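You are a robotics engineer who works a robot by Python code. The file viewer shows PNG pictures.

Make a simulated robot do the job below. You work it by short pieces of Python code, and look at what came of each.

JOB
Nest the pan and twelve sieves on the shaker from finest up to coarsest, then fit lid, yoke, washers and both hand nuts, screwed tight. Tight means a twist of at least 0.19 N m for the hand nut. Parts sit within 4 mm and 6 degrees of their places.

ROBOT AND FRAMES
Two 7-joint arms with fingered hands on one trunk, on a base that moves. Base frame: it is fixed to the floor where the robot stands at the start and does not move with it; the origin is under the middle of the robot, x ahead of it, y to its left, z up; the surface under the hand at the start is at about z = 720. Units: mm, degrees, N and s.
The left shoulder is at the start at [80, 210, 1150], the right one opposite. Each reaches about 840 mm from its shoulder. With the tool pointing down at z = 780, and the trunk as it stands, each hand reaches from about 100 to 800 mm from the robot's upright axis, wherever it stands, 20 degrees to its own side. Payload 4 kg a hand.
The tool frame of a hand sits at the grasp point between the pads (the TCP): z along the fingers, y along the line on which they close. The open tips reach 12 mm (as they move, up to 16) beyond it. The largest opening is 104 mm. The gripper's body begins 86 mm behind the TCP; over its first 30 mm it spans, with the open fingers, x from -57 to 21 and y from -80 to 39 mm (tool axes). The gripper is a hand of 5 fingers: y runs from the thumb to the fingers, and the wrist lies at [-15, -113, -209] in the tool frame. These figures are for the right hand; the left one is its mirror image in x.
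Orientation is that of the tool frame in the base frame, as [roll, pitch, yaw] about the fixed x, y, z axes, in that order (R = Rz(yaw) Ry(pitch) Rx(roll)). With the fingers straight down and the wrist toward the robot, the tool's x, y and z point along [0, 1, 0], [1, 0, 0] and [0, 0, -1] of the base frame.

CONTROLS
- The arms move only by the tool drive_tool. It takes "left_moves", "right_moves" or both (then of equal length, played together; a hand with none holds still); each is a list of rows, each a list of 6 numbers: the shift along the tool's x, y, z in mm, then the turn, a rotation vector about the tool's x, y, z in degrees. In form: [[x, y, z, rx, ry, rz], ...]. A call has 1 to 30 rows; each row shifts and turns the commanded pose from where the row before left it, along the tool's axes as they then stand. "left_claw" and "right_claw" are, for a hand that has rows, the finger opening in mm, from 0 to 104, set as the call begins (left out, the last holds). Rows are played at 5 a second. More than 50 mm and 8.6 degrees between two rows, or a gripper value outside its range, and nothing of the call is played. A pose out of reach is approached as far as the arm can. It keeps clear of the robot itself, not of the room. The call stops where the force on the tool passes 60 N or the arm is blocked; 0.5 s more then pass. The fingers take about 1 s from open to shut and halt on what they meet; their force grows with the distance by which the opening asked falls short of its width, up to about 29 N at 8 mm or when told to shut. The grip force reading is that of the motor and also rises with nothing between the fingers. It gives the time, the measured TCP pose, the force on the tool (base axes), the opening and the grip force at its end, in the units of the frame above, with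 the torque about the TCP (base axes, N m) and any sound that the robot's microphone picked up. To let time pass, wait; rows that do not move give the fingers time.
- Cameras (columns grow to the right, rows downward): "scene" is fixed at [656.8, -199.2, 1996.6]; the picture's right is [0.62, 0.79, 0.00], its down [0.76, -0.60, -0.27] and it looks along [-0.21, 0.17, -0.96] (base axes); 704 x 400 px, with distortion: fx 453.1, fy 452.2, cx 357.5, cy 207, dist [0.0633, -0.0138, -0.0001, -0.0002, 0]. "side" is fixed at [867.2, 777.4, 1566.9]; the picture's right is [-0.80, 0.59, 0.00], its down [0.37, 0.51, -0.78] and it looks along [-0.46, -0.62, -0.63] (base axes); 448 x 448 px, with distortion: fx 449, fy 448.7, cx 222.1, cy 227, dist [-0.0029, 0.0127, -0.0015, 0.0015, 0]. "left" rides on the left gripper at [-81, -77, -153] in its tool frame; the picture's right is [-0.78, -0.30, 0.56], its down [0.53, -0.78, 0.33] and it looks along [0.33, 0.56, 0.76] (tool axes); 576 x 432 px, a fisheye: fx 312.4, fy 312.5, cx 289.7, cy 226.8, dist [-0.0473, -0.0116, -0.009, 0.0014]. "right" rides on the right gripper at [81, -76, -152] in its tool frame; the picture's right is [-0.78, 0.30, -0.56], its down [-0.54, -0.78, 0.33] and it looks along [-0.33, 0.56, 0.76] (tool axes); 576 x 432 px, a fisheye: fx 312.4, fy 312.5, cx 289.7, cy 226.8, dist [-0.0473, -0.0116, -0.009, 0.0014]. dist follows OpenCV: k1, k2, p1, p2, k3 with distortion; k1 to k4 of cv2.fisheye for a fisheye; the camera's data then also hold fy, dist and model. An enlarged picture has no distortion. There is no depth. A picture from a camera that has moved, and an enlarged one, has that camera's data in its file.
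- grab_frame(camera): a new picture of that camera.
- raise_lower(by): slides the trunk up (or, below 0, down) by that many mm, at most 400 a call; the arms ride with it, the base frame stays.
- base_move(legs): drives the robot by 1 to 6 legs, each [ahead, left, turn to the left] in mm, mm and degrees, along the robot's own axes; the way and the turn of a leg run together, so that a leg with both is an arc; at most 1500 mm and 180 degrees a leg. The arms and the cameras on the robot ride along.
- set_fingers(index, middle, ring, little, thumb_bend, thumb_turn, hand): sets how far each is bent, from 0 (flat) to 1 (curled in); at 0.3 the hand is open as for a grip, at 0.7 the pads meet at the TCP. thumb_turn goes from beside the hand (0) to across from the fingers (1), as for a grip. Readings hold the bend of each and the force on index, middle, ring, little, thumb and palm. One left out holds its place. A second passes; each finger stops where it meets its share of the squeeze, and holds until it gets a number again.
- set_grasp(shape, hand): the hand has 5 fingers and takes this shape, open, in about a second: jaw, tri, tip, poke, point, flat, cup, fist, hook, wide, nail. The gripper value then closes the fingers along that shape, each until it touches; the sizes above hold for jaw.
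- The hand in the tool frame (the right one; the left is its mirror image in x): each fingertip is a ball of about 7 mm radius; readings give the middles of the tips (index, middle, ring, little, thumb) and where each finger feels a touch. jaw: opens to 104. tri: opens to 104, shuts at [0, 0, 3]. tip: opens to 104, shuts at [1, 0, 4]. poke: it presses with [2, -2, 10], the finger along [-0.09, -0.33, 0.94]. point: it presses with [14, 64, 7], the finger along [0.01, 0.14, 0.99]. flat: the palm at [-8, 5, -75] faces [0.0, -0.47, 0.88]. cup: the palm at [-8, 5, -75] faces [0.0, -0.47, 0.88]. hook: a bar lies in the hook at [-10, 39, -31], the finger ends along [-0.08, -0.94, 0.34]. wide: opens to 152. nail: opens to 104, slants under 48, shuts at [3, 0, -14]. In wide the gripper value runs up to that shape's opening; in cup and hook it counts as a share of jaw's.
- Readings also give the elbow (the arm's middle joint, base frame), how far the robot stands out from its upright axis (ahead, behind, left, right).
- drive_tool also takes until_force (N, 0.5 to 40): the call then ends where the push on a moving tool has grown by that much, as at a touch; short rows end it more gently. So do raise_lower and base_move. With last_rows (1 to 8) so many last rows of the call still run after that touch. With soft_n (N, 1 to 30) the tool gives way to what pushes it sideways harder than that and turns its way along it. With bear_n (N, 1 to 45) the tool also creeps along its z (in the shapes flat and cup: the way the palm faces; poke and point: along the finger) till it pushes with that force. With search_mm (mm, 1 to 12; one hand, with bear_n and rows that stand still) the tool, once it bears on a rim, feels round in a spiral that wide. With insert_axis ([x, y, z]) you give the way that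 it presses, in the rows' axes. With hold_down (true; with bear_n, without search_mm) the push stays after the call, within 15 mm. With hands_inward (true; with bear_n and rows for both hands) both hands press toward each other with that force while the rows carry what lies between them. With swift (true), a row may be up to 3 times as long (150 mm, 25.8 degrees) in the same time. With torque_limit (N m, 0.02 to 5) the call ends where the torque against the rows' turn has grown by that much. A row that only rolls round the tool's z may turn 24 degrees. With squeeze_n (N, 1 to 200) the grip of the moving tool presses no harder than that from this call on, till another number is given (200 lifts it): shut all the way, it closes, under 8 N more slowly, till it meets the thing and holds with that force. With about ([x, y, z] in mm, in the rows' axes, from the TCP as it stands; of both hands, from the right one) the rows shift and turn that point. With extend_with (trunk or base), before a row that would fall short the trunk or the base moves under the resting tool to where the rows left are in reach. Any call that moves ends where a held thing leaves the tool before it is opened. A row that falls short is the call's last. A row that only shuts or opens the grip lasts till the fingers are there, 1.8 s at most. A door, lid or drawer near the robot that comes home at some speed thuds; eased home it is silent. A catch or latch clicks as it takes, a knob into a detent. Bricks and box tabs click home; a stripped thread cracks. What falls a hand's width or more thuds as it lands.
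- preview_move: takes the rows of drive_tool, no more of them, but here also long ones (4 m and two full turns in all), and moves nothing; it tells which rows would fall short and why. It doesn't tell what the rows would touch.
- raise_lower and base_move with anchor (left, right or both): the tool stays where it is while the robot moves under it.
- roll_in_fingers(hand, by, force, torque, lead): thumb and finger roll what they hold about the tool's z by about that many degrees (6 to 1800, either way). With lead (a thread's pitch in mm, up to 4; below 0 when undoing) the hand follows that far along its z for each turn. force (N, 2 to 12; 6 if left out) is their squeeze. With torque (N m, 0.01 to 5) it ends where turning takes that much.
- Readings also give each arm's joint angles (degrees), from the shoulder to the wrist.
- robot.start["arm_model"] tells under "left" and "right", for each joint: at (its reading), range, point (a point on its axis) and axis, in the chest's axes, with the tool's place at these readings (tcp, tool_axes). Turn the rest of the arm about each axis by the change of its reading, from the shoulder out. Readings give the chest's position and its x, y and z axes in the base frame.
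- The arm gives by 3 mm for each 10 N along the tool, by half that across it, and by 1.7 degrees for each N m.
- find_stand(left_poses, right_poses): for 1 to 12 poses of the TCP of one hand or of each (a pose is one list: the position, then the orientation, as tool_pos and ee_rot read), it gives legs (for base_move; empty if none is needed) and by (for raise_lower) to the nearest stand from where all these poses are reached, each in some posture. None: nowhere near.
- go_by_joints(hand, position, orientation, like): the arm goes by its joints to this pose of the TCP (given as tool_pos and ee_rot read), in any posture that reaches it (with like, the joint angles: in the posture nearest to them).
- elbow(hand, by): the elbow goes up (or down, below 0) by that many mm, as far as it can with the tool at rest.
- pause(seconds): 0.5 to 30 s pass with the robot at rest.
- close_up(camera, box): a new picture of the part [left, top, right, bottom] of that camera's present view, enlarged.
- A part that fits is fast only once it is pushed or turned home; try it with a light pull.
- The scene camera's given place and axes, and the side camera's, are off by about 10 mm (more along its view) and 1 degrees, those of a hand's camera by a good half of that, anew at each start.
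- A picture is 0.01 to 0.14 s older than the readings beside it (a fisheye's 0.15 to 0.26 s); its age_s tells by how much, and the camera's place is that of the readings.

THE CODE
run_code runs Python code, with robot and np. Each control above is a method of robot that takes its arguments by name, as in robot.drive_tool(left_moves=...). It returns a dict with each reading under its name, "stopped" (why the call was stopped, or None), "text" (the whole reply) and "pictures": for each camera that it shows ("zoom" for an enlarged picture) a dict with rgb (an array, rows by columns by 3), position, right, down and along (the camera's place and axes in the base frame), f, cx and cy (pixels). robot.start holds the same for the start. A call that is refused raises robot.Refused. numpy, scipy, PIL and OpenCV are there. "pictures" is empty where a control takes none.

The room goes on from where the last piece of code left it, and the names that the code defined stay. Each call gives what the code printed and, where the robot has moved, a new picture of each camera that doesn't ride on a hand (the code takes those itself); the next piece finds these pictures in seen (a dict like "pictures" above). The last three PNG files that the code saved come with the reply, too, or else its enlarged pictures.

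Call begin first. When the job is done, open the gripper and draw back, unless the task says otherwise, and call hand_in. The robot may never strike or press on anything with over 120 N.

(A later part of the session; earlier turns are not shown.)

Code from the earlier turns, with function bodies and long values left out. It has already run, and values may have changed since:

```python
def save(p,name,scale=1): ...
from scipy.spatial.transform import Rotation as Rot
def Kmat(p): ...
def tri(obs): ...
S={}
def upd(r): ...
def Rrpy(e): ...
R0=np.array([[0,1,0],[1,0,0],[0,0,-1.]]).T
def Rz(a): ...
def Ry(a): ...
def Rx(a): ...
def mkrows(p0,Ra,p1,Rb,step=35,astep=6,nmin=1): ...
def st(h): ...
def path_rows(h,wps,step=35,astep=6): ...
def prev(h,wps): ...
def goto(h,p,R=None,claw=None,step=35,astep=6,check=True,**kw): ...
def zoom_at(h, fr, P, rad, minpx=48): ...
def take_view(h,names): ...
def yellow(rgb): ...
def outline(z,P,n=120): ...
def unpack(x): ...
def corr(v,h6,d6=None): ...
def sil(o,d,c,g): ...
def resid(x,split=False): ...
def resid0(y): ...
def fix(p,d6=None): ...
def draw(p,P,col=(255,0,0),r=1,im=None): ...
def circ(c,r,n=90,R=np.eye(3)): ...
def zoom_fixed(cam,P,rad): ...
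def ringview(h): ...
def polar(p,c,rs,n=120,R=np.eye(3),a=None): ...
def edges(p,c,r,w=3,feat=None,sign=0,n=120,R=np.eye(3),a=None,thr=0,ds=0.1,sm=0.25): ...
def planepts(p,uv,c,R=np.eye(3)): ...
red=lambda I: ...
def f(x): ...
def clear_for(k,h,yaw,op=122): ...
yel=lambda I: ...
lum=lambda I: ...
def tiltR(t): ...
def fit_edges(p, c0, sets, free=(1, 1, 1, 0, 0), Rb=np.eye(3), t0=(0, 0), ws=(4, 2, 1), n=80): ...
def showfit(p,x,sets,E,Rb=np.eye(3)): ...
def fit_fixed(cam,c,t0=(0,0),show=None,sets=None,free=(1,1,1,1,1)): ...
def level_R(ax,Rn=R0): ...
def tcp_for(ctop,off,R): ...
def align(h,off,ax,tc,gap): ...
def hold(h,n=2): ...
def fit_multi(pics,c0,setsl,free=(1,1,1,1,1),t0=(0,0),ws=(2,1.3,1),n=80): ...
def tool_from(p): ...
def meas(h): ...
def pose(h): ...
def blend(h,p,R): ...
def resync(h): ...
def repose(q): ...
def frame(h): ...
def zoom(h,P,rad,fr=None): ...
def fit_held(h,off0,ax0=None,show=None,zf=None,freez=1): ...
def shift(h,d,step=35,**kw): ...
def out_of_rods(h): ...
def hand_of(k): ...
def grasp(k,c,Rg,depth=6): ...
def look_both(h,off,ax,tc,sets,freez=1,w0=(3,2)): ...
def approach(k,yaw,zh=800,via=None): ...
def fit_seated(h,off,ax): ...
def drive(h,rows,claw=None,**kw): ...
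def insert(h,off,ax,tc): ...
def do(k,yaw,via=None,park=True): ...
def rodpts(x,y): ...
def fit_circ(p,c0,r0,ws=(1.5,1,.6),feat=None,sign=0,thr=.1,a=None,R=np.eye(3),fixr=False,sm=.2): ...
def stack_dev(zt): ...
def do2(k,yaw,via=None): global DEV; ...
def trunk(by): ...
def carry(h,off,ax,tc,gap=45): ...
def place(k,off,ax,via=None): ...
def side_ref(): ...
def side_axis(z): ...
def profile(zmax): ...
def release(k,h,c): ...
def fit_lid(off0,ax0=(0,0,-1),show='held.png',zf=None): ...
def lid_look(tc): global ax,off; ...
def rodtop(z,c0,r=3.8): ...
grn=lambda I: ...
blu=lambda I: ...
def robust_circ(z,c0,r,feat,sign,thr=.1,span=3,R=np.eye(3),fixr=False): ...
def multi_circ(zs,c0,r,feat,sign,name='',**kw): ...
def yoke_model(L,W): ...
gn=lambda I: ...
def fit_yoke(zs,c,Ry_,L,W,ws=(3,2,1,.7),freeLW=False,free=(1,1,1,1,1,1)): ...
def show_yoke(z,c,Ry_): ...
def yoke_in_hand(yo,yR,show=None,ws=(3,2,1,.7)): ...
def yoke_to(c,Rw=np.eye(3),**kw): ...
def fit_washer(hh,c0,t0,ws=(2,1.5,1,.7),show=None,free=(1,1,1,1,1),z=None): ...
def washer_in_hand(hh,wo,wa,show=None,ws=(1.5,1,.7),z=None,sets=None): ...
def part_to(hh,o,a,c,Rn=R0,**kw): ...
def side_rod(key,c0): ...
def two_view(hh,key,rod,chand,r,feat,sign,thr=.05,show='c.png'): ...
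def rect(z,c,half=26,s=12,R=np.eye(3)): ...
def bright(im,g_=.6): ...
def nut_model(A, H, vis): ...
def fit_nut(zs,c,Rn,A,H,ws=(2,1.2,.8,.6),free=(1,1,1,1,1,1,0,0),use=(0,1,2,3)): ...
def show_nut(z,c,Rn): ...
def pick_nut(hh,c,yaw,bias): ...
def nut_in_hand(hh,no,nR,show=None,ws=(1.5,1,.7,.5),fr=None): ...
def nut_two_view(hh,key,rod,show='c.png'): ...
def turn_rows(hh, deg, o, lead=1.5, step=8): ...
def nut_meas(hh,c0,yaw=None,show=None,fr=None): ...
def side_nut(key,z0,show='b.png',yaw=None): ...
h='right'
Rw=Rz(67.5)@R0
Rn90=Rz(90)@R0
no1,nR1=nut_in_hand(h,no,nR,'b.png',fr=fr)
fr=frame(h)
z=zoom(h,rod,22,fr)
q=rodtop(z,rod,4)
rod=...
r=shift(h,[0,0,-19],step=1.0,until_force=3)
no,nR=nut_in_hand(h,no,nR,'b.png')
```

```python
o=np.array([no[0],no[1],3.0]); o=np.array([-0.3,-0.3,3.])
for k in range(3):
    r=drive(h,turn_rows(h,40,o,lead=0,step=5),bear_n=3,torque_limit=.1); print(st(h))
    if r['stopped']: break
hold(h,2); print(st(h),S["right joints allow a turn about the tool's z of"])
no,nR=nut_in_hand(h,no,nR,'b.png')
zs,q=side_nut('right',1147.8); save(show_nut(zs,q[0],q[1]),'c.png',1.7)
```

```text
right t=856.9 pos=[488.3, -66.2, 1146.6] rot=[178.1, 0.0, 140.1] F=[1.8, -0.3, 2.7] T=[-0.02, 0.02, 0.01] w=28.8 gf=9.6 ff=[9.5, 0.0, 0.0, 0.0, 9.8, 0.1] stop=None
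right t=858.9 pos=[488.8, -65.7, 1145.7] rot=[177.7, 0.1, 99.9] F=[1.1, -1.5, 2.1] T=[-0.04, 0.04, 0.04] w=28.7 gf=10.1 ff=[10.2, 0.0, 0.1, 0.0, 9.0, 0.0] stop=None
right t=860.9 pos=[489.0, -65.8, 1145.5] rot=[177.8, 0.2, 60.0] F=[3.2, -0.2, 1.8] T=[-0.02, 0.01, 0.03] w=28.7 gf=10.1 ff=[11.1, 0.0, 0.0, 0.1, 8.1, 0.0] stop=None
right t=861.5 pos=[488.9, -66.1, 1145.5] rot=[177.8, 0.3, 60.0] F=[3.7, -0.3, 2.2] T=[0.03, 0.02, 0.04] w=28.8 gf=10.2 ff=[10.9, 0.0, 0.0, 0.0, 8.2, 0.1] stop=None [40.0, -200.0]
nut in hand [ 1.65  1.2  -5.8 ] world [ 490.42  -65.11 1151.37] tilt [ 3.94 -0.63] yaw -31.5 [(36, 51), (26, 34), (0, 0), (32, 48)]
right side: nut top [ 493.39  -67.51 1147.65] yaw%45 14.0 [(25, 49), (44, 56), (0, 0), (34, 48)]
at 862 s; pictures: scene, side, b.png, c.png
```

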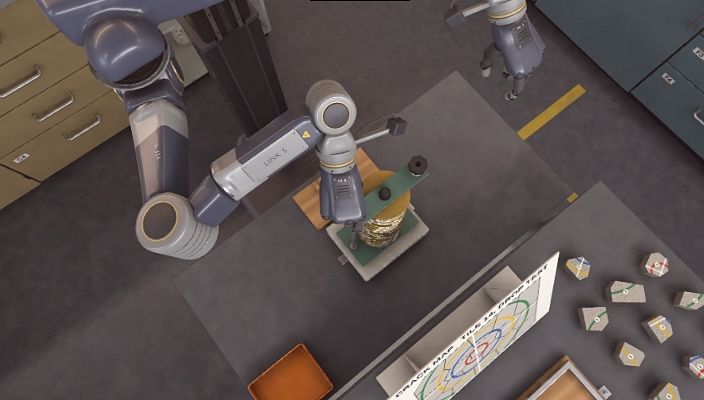

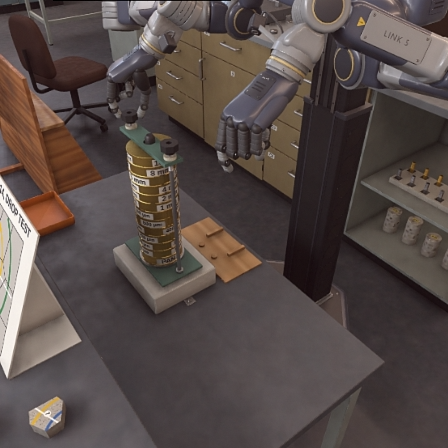

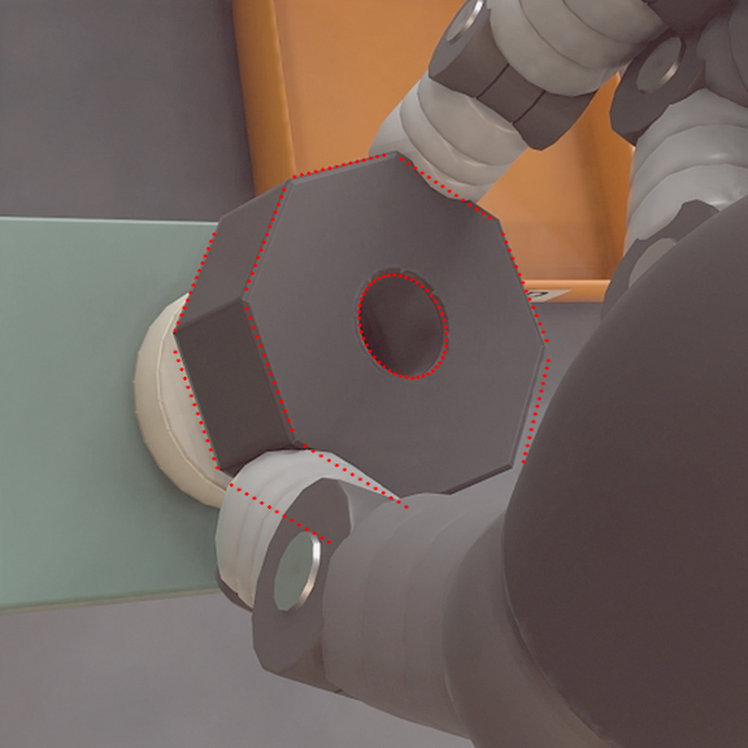

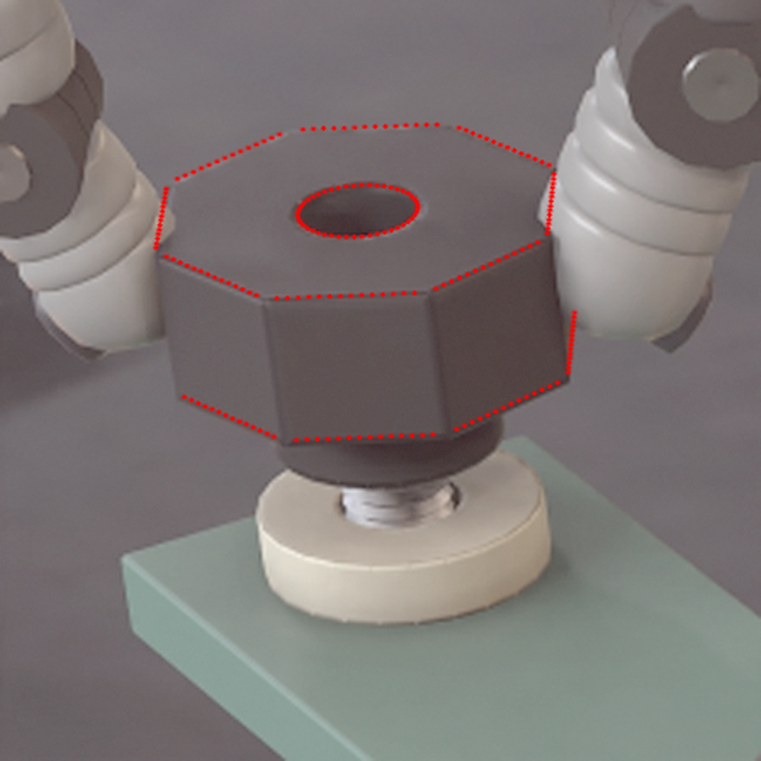

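```python
shift(h,[0.9,0,0.3]); hold(h,3); print(st(h),S['right_touch'])
r=upd(robot.roll_in_fingers(hand=h,by=360,force=6,torque=0.08,lead=1.5)); resync(h)
print(st(h)); print(r['text'].split('chest axes')[1])
zs,q=side_nut('right',1146.2); save(show_nut(zs,q[0],q[1]),'c.png',1.7)
cR,ywR,z=nut_meas(h,[490,-66,1146.5],show='a.png')
```

```text
right t=862.7 pos=[489.3, -65.8, 1145.5] rot=[178.0, 0.3, 60.2] F=[2.0, -0.9, 2.5] T=[-0.01, -0.03, 0.02] w=29.1 gf=8.9 ff=[10.8, 0.1, 0.1, 0.1, 8.3, 0.0] stop=None [[-0.2, 18.8, 4.5], None, None, None, [1.2, -16.4, 3.5]]
right t=883.2 pos=[489.0, -65.9, 1143.1] rot=[178.0, 0.4, 60.1] F=[0.8, 1.2, -1.1] T=[0.02, -0.02, 0.0] w=33.7 gf=0.1 ff=[0.0, 0.0, 0.0, 0.1, 0.0, 0.1] stop=None
: [[1.0, 0.0, -0.0025], [0.0, 1.0, -0.0009], [0.0025, 0.0009, 1.0]]
fingers rolled: 360.0
strokes: 10
right side: nut top [ 493.39  -67.51 1145.78] yaw%45 16.7 [(27, 50), (38, 56), (0, 0), (31, 48)]
nut [ 491.22  -67.95 1145.58] yaw%45 17.3 [(69, 70), (39, 42), (0, 0), (41, 47)]
at 883 s; pictures: scene, side, c.png, a.png
```

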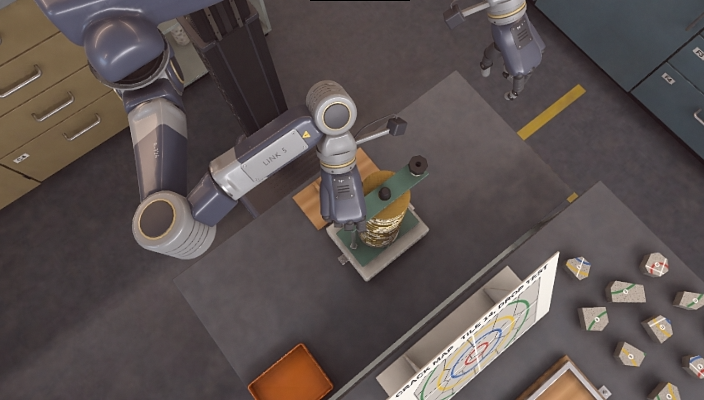

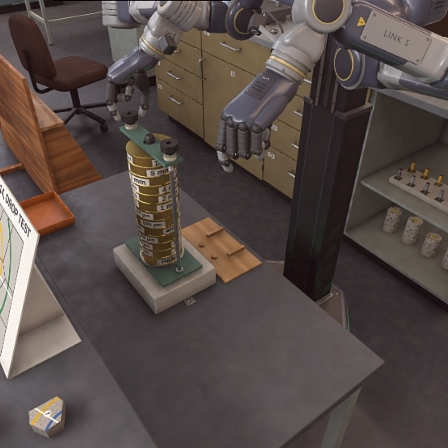

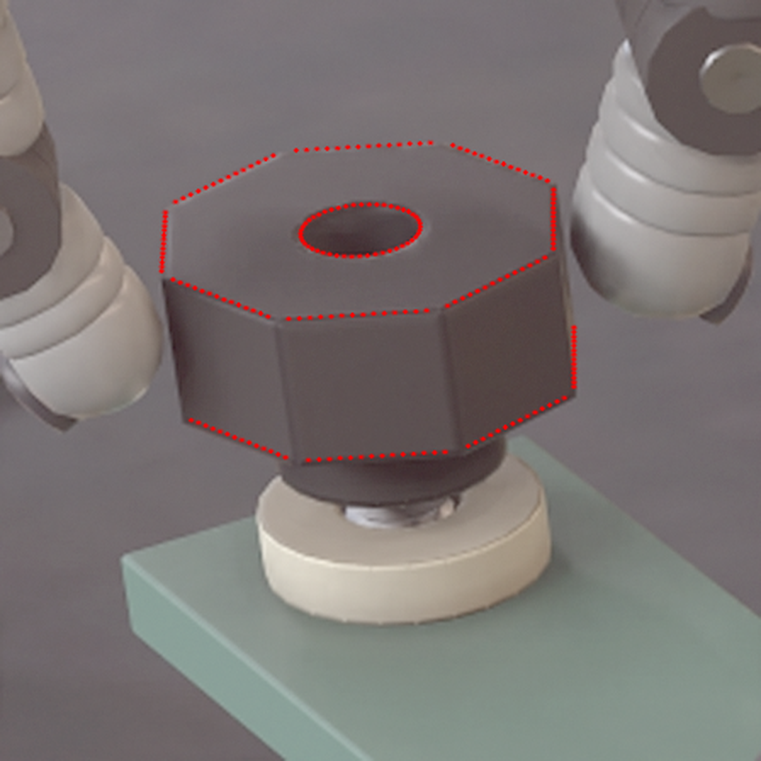

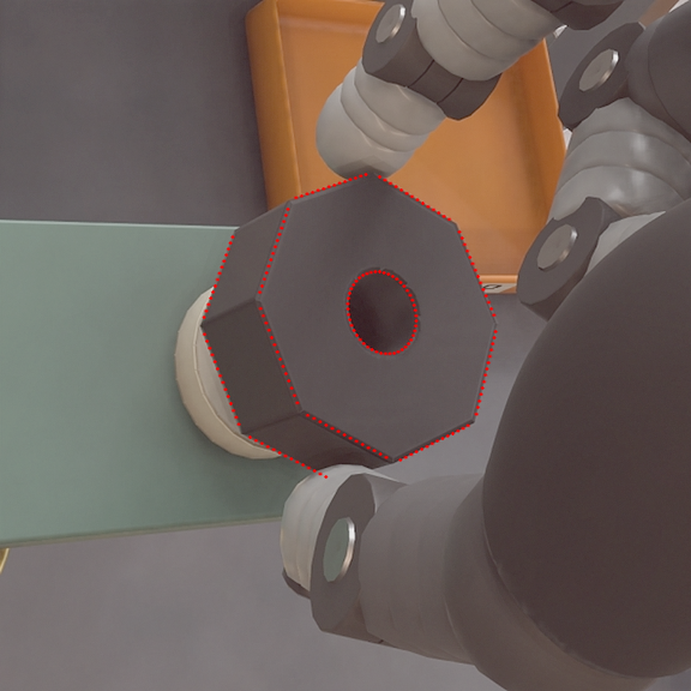

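```python
print(S['right_fingertips'])
r=upd(robot.roll_in_fingers(hand=h,by=640,force=6,torque=0.06,lead=1.5)); resync(h)
print(st(h)); print(r['text'].split('chest axes')[1]); print(S['right_fingertips'])
zs,q=side_nut('right',1143); save(show_nut(zs,q[0],q[1]),'c.png',1.7)
cR,ywR,z=nut_meas(h,[490.5,-67,1143],show='a.png')
```

```text
[[7.9, 26.2, 5.3], [-8.0, -2.9, -50.8], [-25.3, -5.9, -59.5], [-35.9, -7.3, -66.4], [-7.9, -24.4, 2.8]]
right t=919.4 pos=[489.9, -66.4, 1141.7] rot=[178.0, 0.4, 60.1] F=[0.0, 0.6, -0.9] T=[0.0, -0.06, 0.0] w=30.2 gf=0.1 ff=[0.0, 0.1, 0.1, 0.0, 0.0, 0.1] stop=None
: [[1.0, 0.0, -0.0025], [0.0, 1.0, -0.001], [0.0025, 0.001, 1.0]]
fingers rolled: 642.0
strokes: 17
[[7.9, 26.2, 5.3], [-8.4, -3.5, -51.0], [-24.8, -6.4, -58.5], [-36.7, -6.7, -65.4], [-7.8, -24.3, 4.6]]
right side: nut top [ 493.39  -67.51 1142.28] yaw%45 31.4 [(37, 49), (39, 56), (0, 0), (31, 48)]
nut [ 491.91  -67.87 1143.14] yaw%45 30.9 [(54, 56), (41, 53), (0, 0), (41, 48)]
at 919 s; pictures: scene, side, c.png, a.png
```

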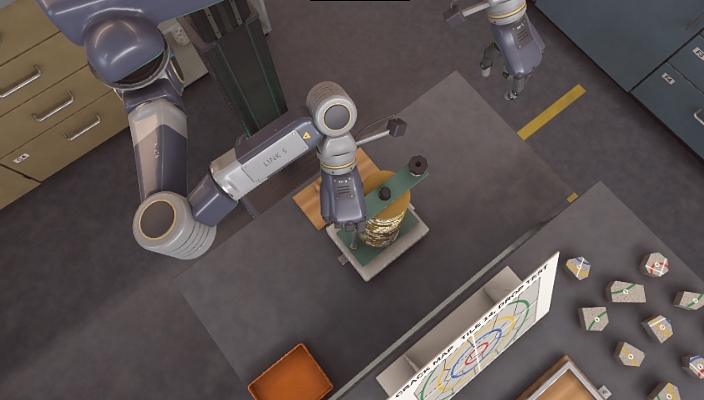

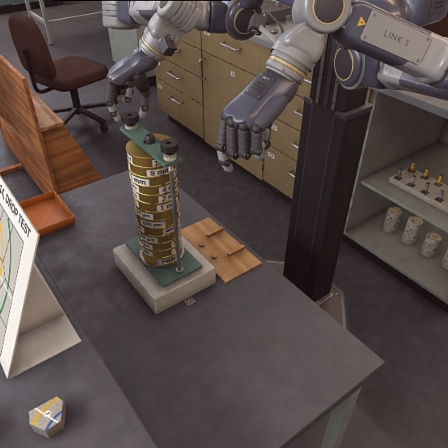

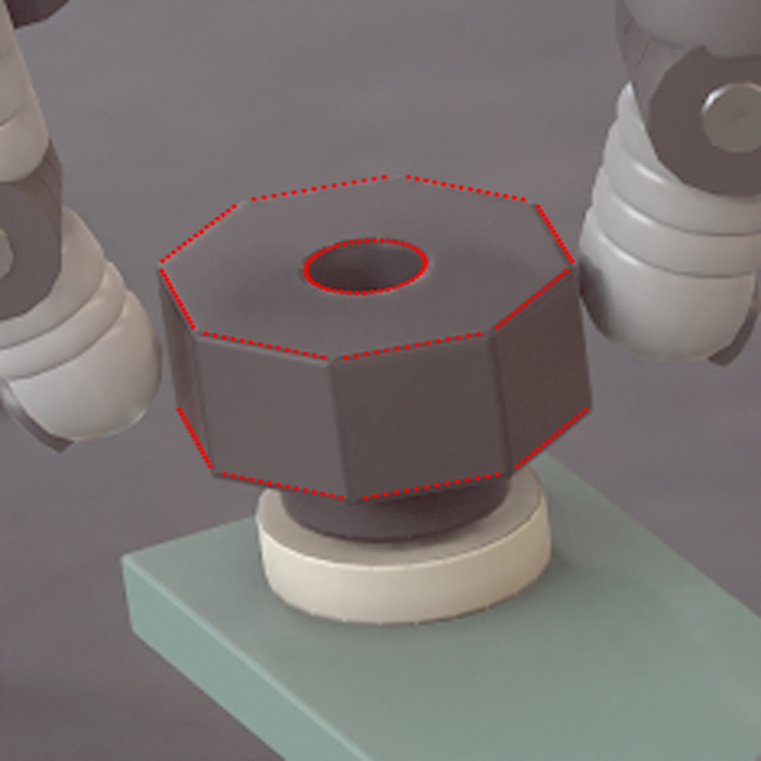

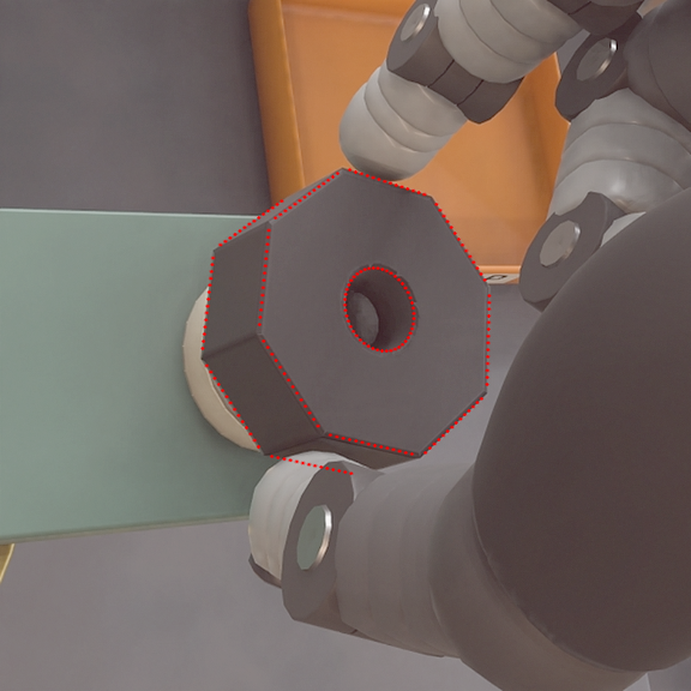

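```python
drive(h,[[0]*6]*4,50); print(S['right_fingertips'])
shift(h,[0,0,60],step=10,until_force=4); print(st(h))
goto(h,np.array([480,-270,1220.]),Rz(20)@R0)
h='left'
RL=Rz(-30)@R0
print(prev(h,[(np.array([489.6,97,1210.]),RL),(np.array([489.6,97,1141.]),RL)]))
goto(h,np.array([489.6,97,1215.]),RL); goto(h,np.array([489.6,97,1175.]),RL,claw=50,step=10); hold(h,3)
print(st(h),S["left joints allow a turn about the tool's z of"])
cL,ywL,z=nut_meas(h,[489.7,97.3,1146.6],show='a.png')
```

```text
[[0.1, 31.4, 3.4], [-9.2, -4.2, -47.3], [-25.4, -6.9, -54.9], [-36.8, -8.1, -62.4], [0.4, -32.0, 2.5]]
right t=923.8 pos=[489.7, -66.8, 1201.6] rot=[178.0, 0.4, 60.2] F=[0.2, -0.1, 0.6] T=[-0.01, -0.01, -0.03] w=47.4 gf=0.0 ff=[0.0, 0.0, 0.1, 0.0, 0.1, 0.0] stop=None
every row is in reach
left fingertips at the last pose, as now bent (base frame): [[516.0, 81.0, 1138.0], [491.0, 105.0, 1189.0], [496.0, 121.0, 1198.0], [500.0, 132.0, 1204.0], [462.0, 112.0, 1139.0]]
left t=929.9 pos=[491.4, 97.6, 1173.9] rot=[179.9, 0.0, 60.0] F=[-0.1, 0.2, -0.3] T=[0.05, 0.01, 0.04] w=49.1 gf=0.1 ff=[0.1, 0.0, 0.0, 0.0, 0.1, 0.0] stop=None [120.0, -80.0]
nut [ 489.57   96.14 1146.97] yaw%45 18.0 [(69, 70), (42, 42), (0, 0), (39, 48)]
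at 930 s; pictures: scene, side, a.png
```

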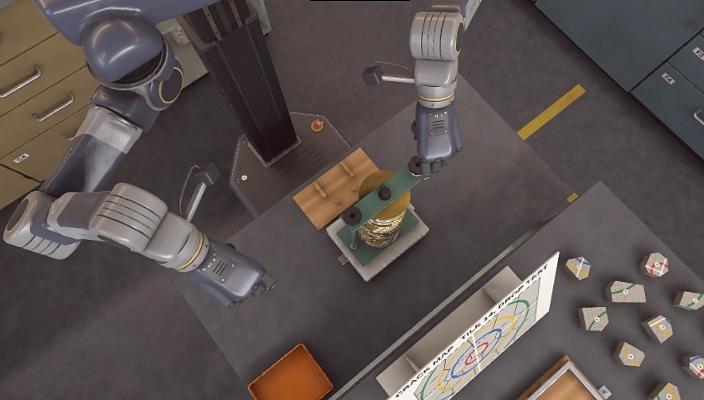

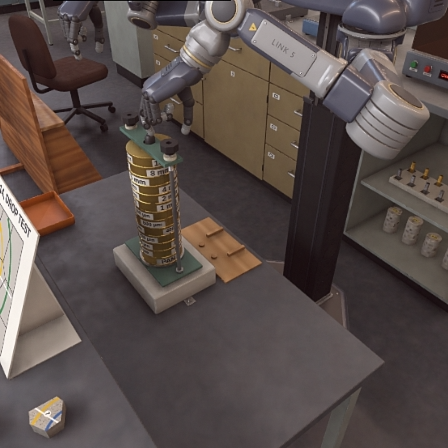

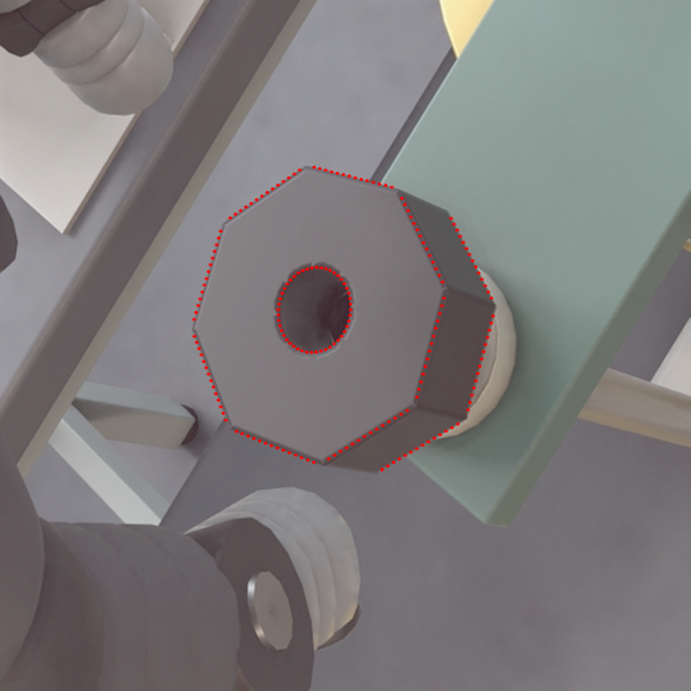

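```python
BI={'right':np.array([0,1.5,0]),'left':np.array([0,0,0.])}
def onto_nut(hh,c,yaw,dz=-6):
    Rw=Rz(yaw)@R0; tcp=np.array(c)+[0,0,dz]-Rw@(np.array([0,0,3.4])+BI[hh])
    p,_=pose(hh)
    if p[2]>tcp[2]+8: goto(hh,np.r_[tcp[:2],p[2]],Rw,step=10)
    r=goto(hh,tcp,Rw,until_force=2.5,step=3); hold(hh); return r
r=onto_nut(h,cL,ywL-45); print(st(h))
drive(h,[[0]*6]*5,0,squeeze_n=8); print(st(h),S['left_touch'],S['left_mean force'])
shift(h,[0,0,1.2],step=.4); hold(h,4); print(st(h),S['left_mean force'])
zs,q=side_nut('left',1146.8)
shift(h,[0,0,-1.2],step=.4); hold(h,4); print(st(h),S['left_mean force'])
```

```text
left t=933.4 pos=[489.8, 96.5, 1144.3] rot=[-180.0, 0.2, 63.1] F=[0.1, -0.9, -0.3] T=[0.02, 0.03, 0.01] w=49.1 gf=0.1 ff=[0.0, 0.0, 0.1, 0.0, 0.1, 0.1] stop=None
left t=936.0 pos=[489.9, 96.3, 1143.9] rot=[-180.0, 0.2, 63.2] F=[0.8, 1.3, 0.5] T=[-0.02, 0.03, 0.02] w=31.8 gf=7.5 ff=[7.9, 0.0, 0.0, 0.0, 7.5, 0.0] stop=None [[0.0, 17.2, 3.9], None, None, None, [-0.1, -16.9, 2.7]] [0.52, 0.16, 0.09]
left t=937.8 pos=[489.9, 96.3, 1144.3] rot=[-180.0, 0.2, 63.1] F=[0.6, 1.6, -0.4] T=[-0.06, 0.0, 0.02] w=31.9 gf=7.5 ff=[7.4, 0.0, 0.0, 0.0, 7.6, 0.0] stop=None [0.77, 1.43, -0.52]
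left side: nut top [ 492.57   95.43 1146.77] yaw%45 19.4 [(34, 53), (31, 56), (0, 0), (40, 48)]
left t=939.6 pos=[490.0, 96.4, 1144.3] rot=[-180.0, 0.2, 63.1] F=[-0.2, 1.5, 1.0] T=[0.02, 0.03, 0.0] w=30.5 gf=8.3 ff=[7.3, 0.1, 0.0, 0.0, 7.5, 0.0] stop=None [0.43, 1.82, -0.08]
at 940 s; pictures: scene, side, 1741_zoom.png
```

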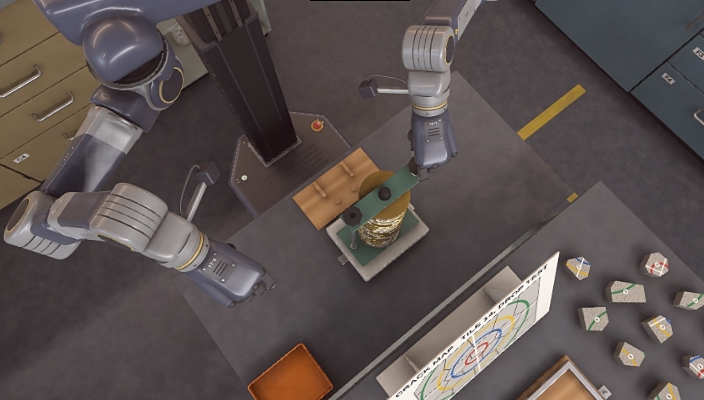

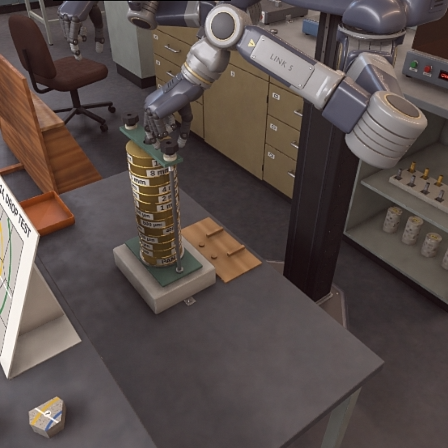

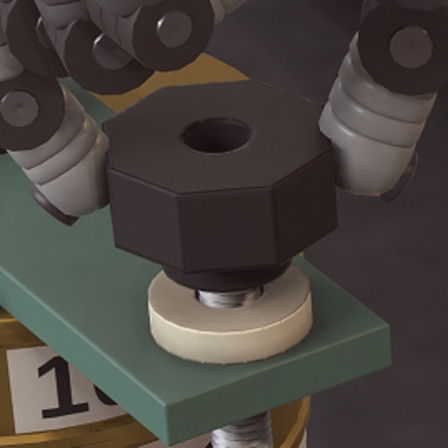

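```python
r=upd(robot.roll_in_fingers(hand=h,by=800,force=6,torque=0.06,lead=1.8)); resync(h)
print(st(h)); print(r['text'].split('chest axes')[1]); print(S['left_fingertips'])
zs,q=side_nut('left',1143); save(show_nut(zs,q[0],q[1]),'c.png',1.7)
cL,ywL,z=nut_meas(h,[489.7,96.3,1143],show='a.png')
```

```text
left t=985.3 pos=[488.2, 94.8, 1141.5] rot=[-180.0, 0.2, 63.1] F=[-0.6, -0.5, -0.2] T=[-0.04, 0.0, 0.01] w=39.8 gf=0.0 ff=[0.1, 0.0, 0.0, 0.0, 0.0, 0.1] stop=None
: [[1.0, 0.0001, -0.0026], [-0.0001, 1.0, 0.0005], [0.0026, -0.0005, 1.0]]
fingers rolled: 799.0
strokes: 23
[[-0.2, 26.7, 3.8], [7.6, -3.1, -50.6], [24.9, -5.7, -59.2], [37.5, -6.1, -65.0], [-1.3, -27.4, 3.8]]
left side: nut top [ 492.57   95.43 1142.18] yaw%45 41.7 [(47, 56), (39, 56), (0, 0), (37, 48)]
nut [ 488.85   96.22 1142.45] yaw%45 41.3 [(36, 56), (47, 52), (0, 0), (34, 44)]
at 985 s; pictures: scene, side, c.png, a.png
```

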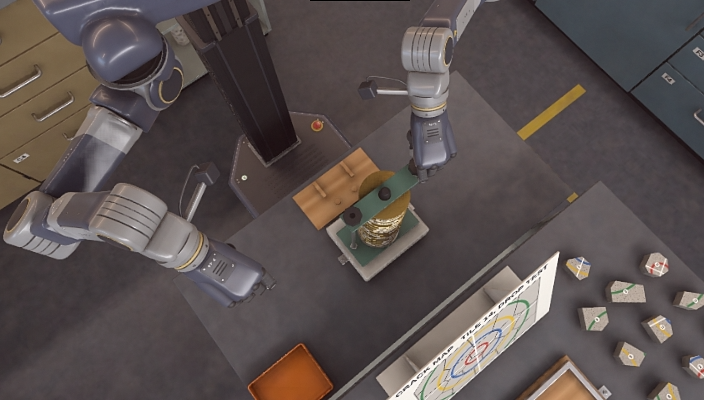

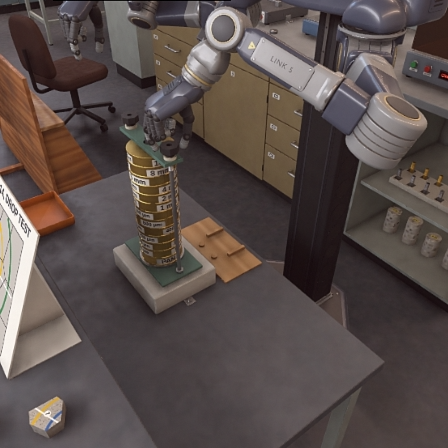

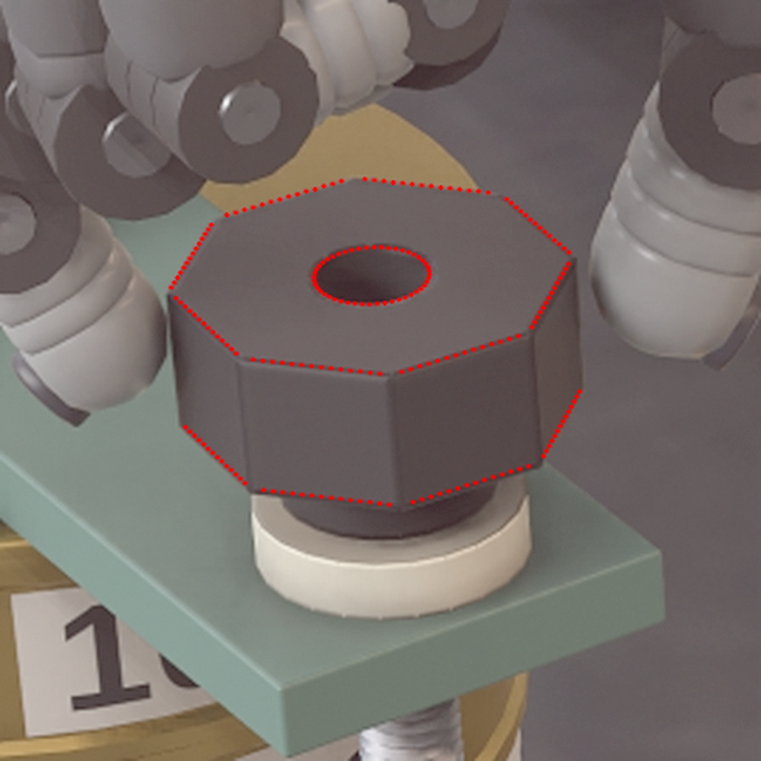

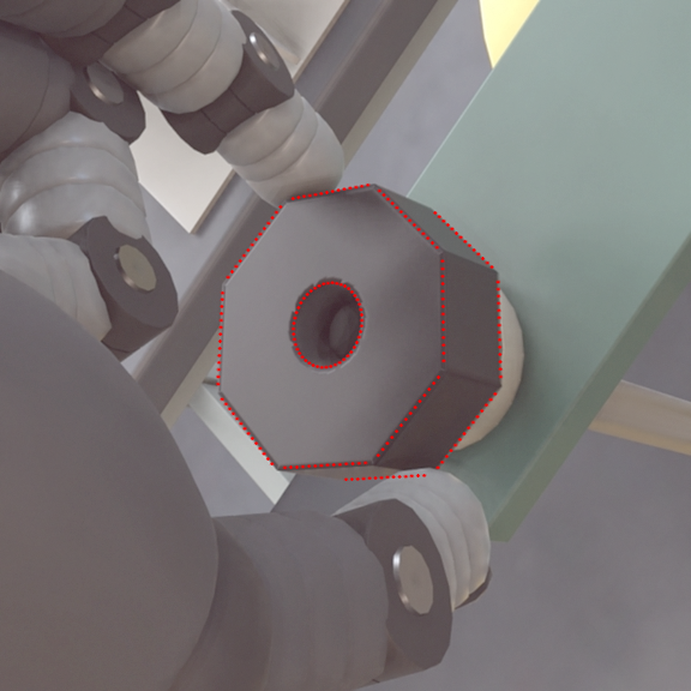

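```python
def tq(hh,n=6):
    T=[];F=[]
    for i in range(n):
        upd(robot.pause(seconds=.5)); T.append(S[hh+'_torque']); F.append(S[hh+'_mean force'])
    return np.mean(T,0).round(3),np.mean(F,0).round(2)
drive(h,[[0]*6]*4,52)
yaw=ywL%45-45
o=np.array([0,0,3.])
goto(h,pose(h)[0]+[0,0,1],Rz(yaw)@R0); hold(h,3)
cL,ywL,z=nut_meas(h,[489,96.3,1142.3],show='a.png')
r=onto_nut(h,cL,yaw,dz=-6.5); T0=tq(h); print('open',T0)
drive(h,[[0]*6]*5,0,squeeze_n=18); print(st(h),S['left_touch'],S["left joints allow a turn about the tool's z of"]); print(tq(h))
for k in range(6):
    r=drive(h,turn_rows(h,20,o,lead=1.5,step=2.5),torque_limit=.08); print(S['left_ee_rot'],S['left_tool_pos'],S['left_torque'],S['left_contact_force'],r['stopped'])
    if r['stopped'] or S['left_torque'][2]>.09: break
print(tq(h),S['left_touch'])
zs,q=side_nut('left',1142); save(show_nut(zs,q[0],q[1]),'c.png',1.7)
```

```text
nut [ 489.41   97.05 1141.78] yaw%45 41.4 [(66, 70), (40, 42), (0, 0), (27, 48)]
open (array([0.01, 0.  , 0.  ]), array([0.02, 0.09, 0.04]))
left t=995.1 pos=[489.7, 97.9, 1138.3] rot=[-179.8, -0.1, 86.3] F=[0.9, 0.5, 0.0] T=[0.0, 0.01, 0.0] w=29.6 gf=17.7 ff=[16.5, 0.0, 0.0, 0.0, 16.4, 0.0] stop=None [[0.5, 17.4, 4.2], None, None, None, [-0.3, -16.9, 2.9]] [170.0, -80.0]
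(array([ 0.01, -0.02,  0.04]), array([-0.05,  0.48,  0.11]))
[-180.0, -0.3, 73.0] [489.7, 99.6, 1139.4] [0.01, -0.02, 0.08] [0.7, 2.0, 0.0] stopped in row 6 (left hand): the torque grew by the amount asked; the commanded pose is now the measured one
(array([ 0.01, -0.01,  0.14]), array([-0.03,  0.92, -0.07])) [[-0.3, 17.8, 3.9], None, None, None, [-1.0, -17.3, 3.0]]
left side: nut top [ 492.57   95.43 1142.18] yaw%45 31.7 [(31, 50), (42, 55), (0, 0), (39, 48)]
at 1003 s; pictures: scene, side, a.png, c.png
```

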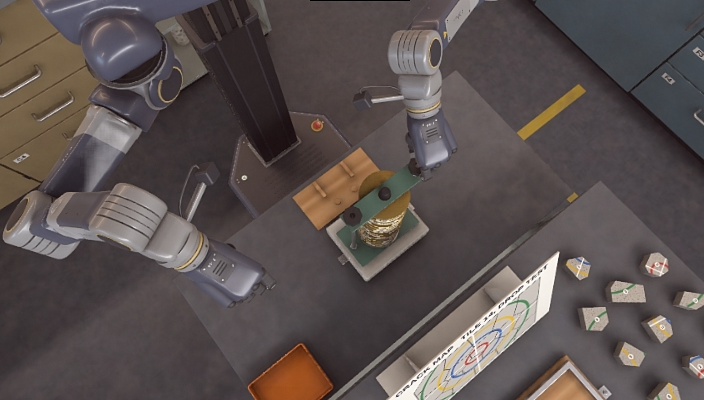

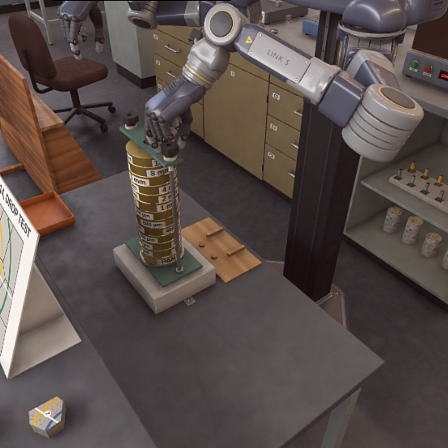

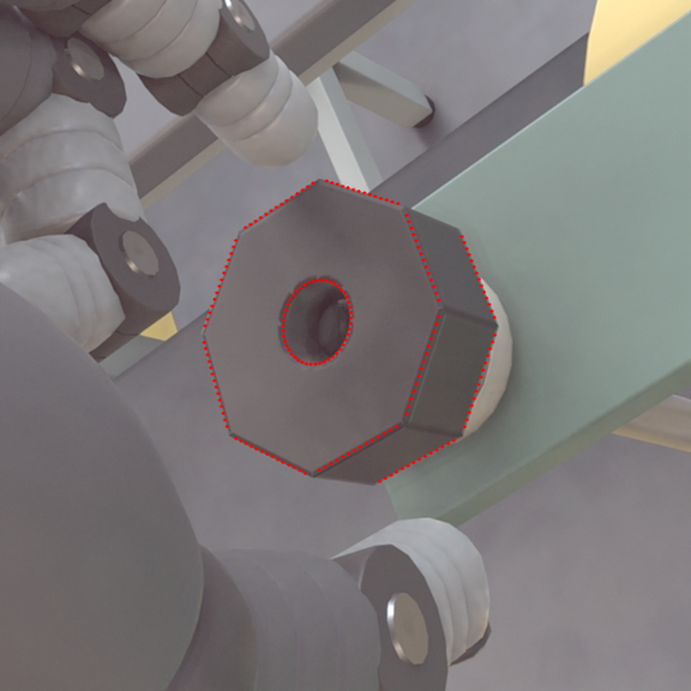

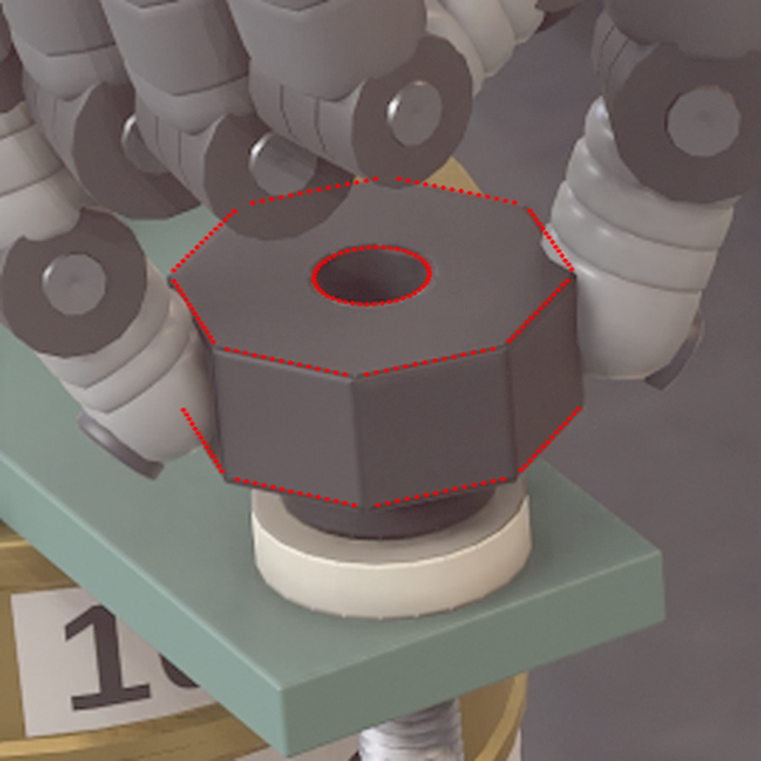

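```python
def off_nut(hh,up=60):
    drive(hh,[[0]*6]*5,52); r=shift(hh,[0,0,up],step=10,until_force=4); print(st(hh))
off_nut(h)
goto(h,np.array([480,290,1220.]),Rz(-20)@R0)
h='right'
zs,q=side_nut('right',1142.3)
ywR=np.degrees(np.arctan2(q[1][1,0],q[1][0,0]))%45; yaw=ywR+45
goto(h,np.array([490,-66,1215.]),Rz(yaw)@R0,claw=52); goto(h,np.array([489.5,-66,1165.]),Rz(yaw)@R0,step=10); hold(h,3)
cR,ywR,z=nut_meas(h,[490,-66,1142.5],show='a.png'); yaw=ywR%45+45
r=onto_nut(h,cR,yaw,dz=-6.5); print(st(h))
cR,ywR,z=nut_meas(h,cR,yaw=ywR,show='a.png'); p,R=pose(h); print('nut in tool',(cR-p)@R)
```

```text
left t=1008.5 pos=[490.3, 98.4, 1198.8] rot=[-180.0, -0.3, 72.8] F=[-0.3, -0.1, -0.5] T=[-0.01, 0.03, 0.02] w=52.1 gf=0.1 ff=[0.0, 0.0, 0.0, 0.0, 0.0, 0.0] stop=None
right side: nut top [ 493.39  -67.51 1142.28] yaw%45 32.0 [(48, 54), (32, 51), (0, 0), (33, 48)]
nut [ 489.3   -66.07 1143.51] yaw%45 30.9 [(67, 70), (41, 42), (0, 0), (45, 48)]
right t=1018.7 pos=[488.8, -68.6, 1139.4] rot=[179.9, 0.0, 165.9] F=[-0.5, -0.2, -0.6] T=[0.03, -0.01, 0.02] w=50.7 gf=0.1 ff=[0.0, 0.0, 0.0, 0.1, 0.1, 0.0] stop=None
nut [ 489.42  -66.11 1143.21] yaw%45 30.8 [(56, 70), (40, 42), (0, 0), (43, 48)]
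nut in tool [-0.12  1.71 -3.36]
at 1019 s; pictures: scene, side, a.png
```

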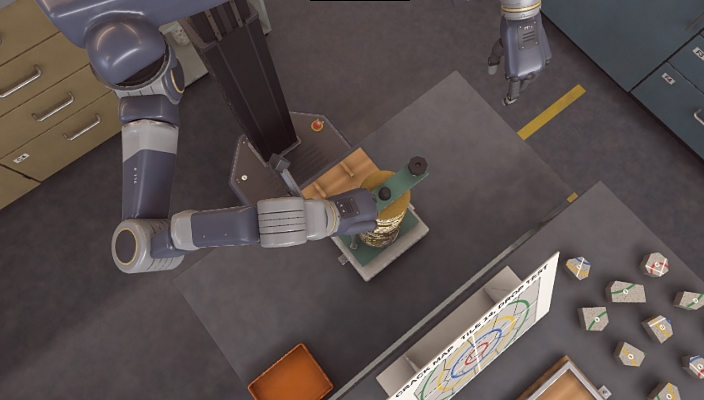

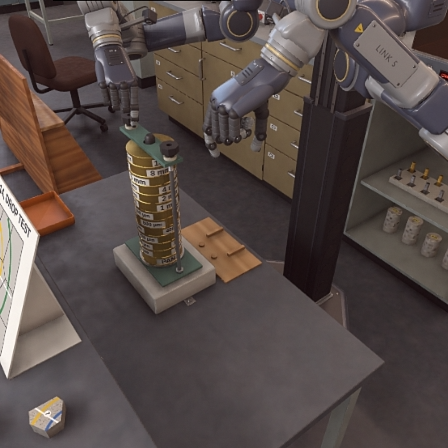

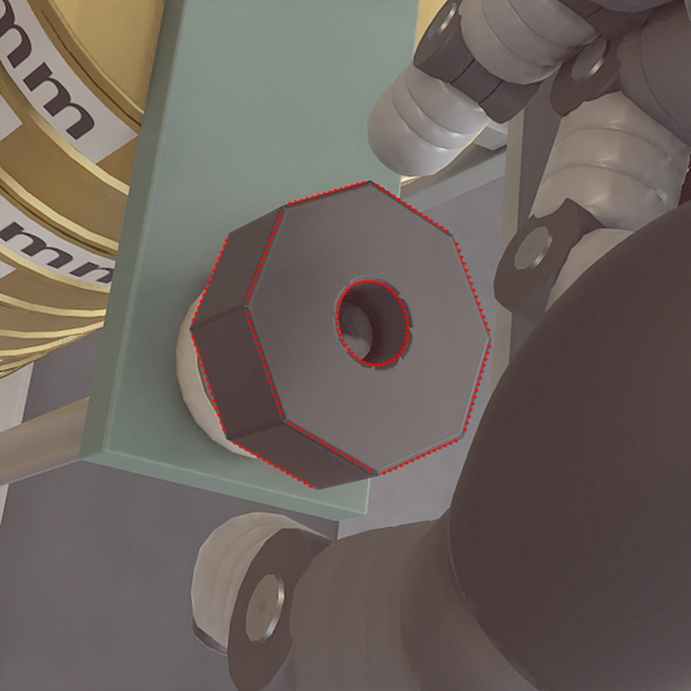

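```python
drive(h,[[0]*6]*5,0,squeeze_n=18); print(st(h),S['right_touch'],S["right joints allow a turn about the tool's z of"])
for k in range(5):
    r=drive(h,turn_rows(h,20,o,lead=1.5,step=2.5),torque_limit=.08); print(S['right_ee_rot'],S['right_tool_pos'],S['right_torque'],S['right_contact_force'],r['stopped'])
    if r['stopped'] or S['right_torque'][2]>.11: break
for i in range(3): hold(h); print(S['right_torque'],S['right_mean force'],S['right_touch'])
zs,q=side_nut('right',1142); save(show_nut(zs,q[0],q[1]),'c.png',1.7)
```

```text
right t=1020.9 pos=[488.7, -68.1, 1139.2] rot=[179.9, 0.0, 166.0] F=[0.4, 1.2, 0.4] T=[0.02, 0.01, 0.02] w=27.9 gf=18.0 ff=[18.5, 0.0, 0.1, 0.0, 17.1, 0.0] stop=None [[0.4, 17.3, 4.8], None, None, None, [0.5, -18.8, 3.1]] [140.0, -80.0]
[179.9, 0.2, 154.4] [489.3, -66.3, 1138.6] [0.0, -0.01, 0.13] [-0.7, 2.4, 0.1] stopped in row 6 (right hand): the torque grew by the amount asked; the commanded pose is now the measured one
[0.03, 0.0, 0.11] [-0.05, 2.29, 0.11] [[-1.0, 16.3, 4.6], None, None, None, [-1.0, -17.9, 2.6]]
[0.02, 0.01, 0.13] [0.42, 1.94, -0.09] [[-0.8, 17.7, 4.4], None, None, None, [-1.1, -18.0, 3.4]]
[0.0, 0.06, 0.11] [0.53, 2.26, 0.19] [[-0.7, 17.3, 4.1], None, None, None, [-1.3, -18.3, 2.8]]
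right side: nut top [ 493.39  -67.51 1141.73] yaw%45 22.2 [(39, 47), (45, 53), (0, 0), (5, 18)]
at 1024 s; pictures: scene, side, c.png
```

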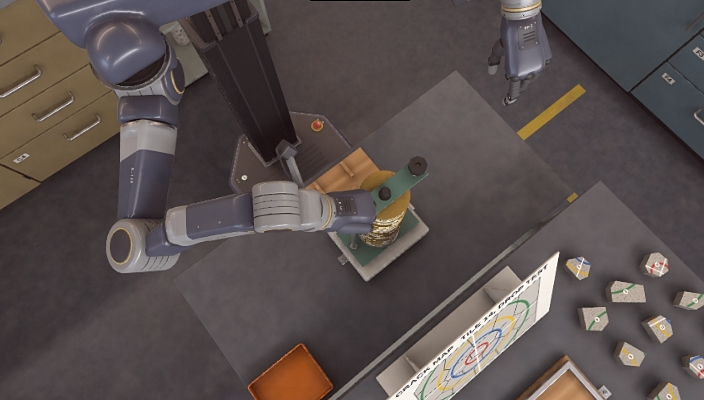

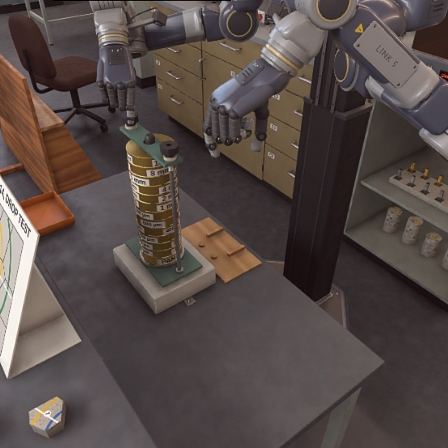

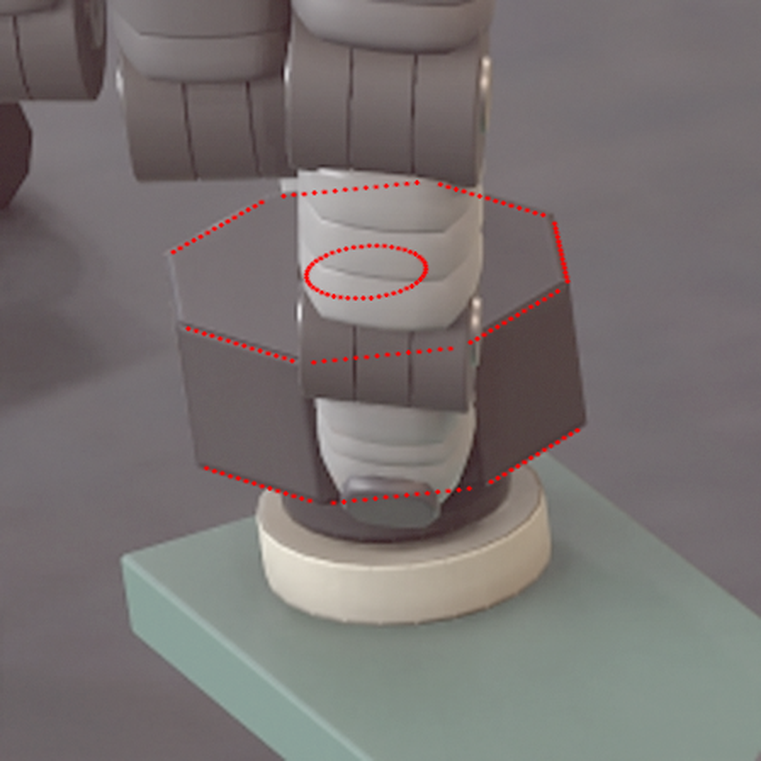

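```python
def tz(hh,n=3):
    T=[]
    for i in range(n): hold(hh,1); T.append(S[hh+'_torque'][2])
    return float(np.mean(T))
def tighten(hh,goal,maxdeg=50,step=2.0):
    tot=0
    while tot<maxdeg:
        r=drive(hh,turn_rows(hh,step,o,lead=1.5,step=1)+[[0]*6]); tot+=step; t1=S[hh+'_torque'][2]; T=tz(hh)
        print(round(tot,1),'yaw',S[hh+'_ee_rot'][2],'T',t1,round(T,3),'F',S[hh+'_contact_force'],'ff',S[hh+'_finger forces'][0],S[hh+'_finger forces'][4],r['stopped'],[l for l in r['text'].split('\n') if 'sound' in l or 'heard' in l])
        if T>=goal or r['stopped']: break
    return T
tighten(h,.2,maxdeg=24)
zs,q=side_nut('right',1142); save(show_nut(zs,q[0],q[1]),'c.png',1.5)
cR,ywR,z=nut_meas(h,cR,show='a.png')
```

```text
2.0 yaw 153.0 T 0.18 0.13 F [1.9, 1.3, 0.3] ff 18.9 17.2 None []
4.0 yaw 151.0 T 0.15 0.153 F [2.1, 0.6, -0.5] ff 19.1 17.0 None []
6.0 yaw 148.9 T 0.19 0.197 F [1.2, 1.2, 2.4] ff 18.2 16.4 None []
8.0 yaw 147.1 T 0.21 0.213 F [2.4, 1.8, 0.7] ff 18.2 16.2 None []
right side: nut top [ 493.39  -67.51 1141.62] yaw%45 14.4 [(27, 45), (35, 54), (0, 0), (5, 11)]
nut [ 490.79  -65.9  1142.62] yaw%45 15.0 [(41, 69), (28, 35), (0, 0), (41, 48)]
at 1031 s; pictures: scene, side, c.png, a.png
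```

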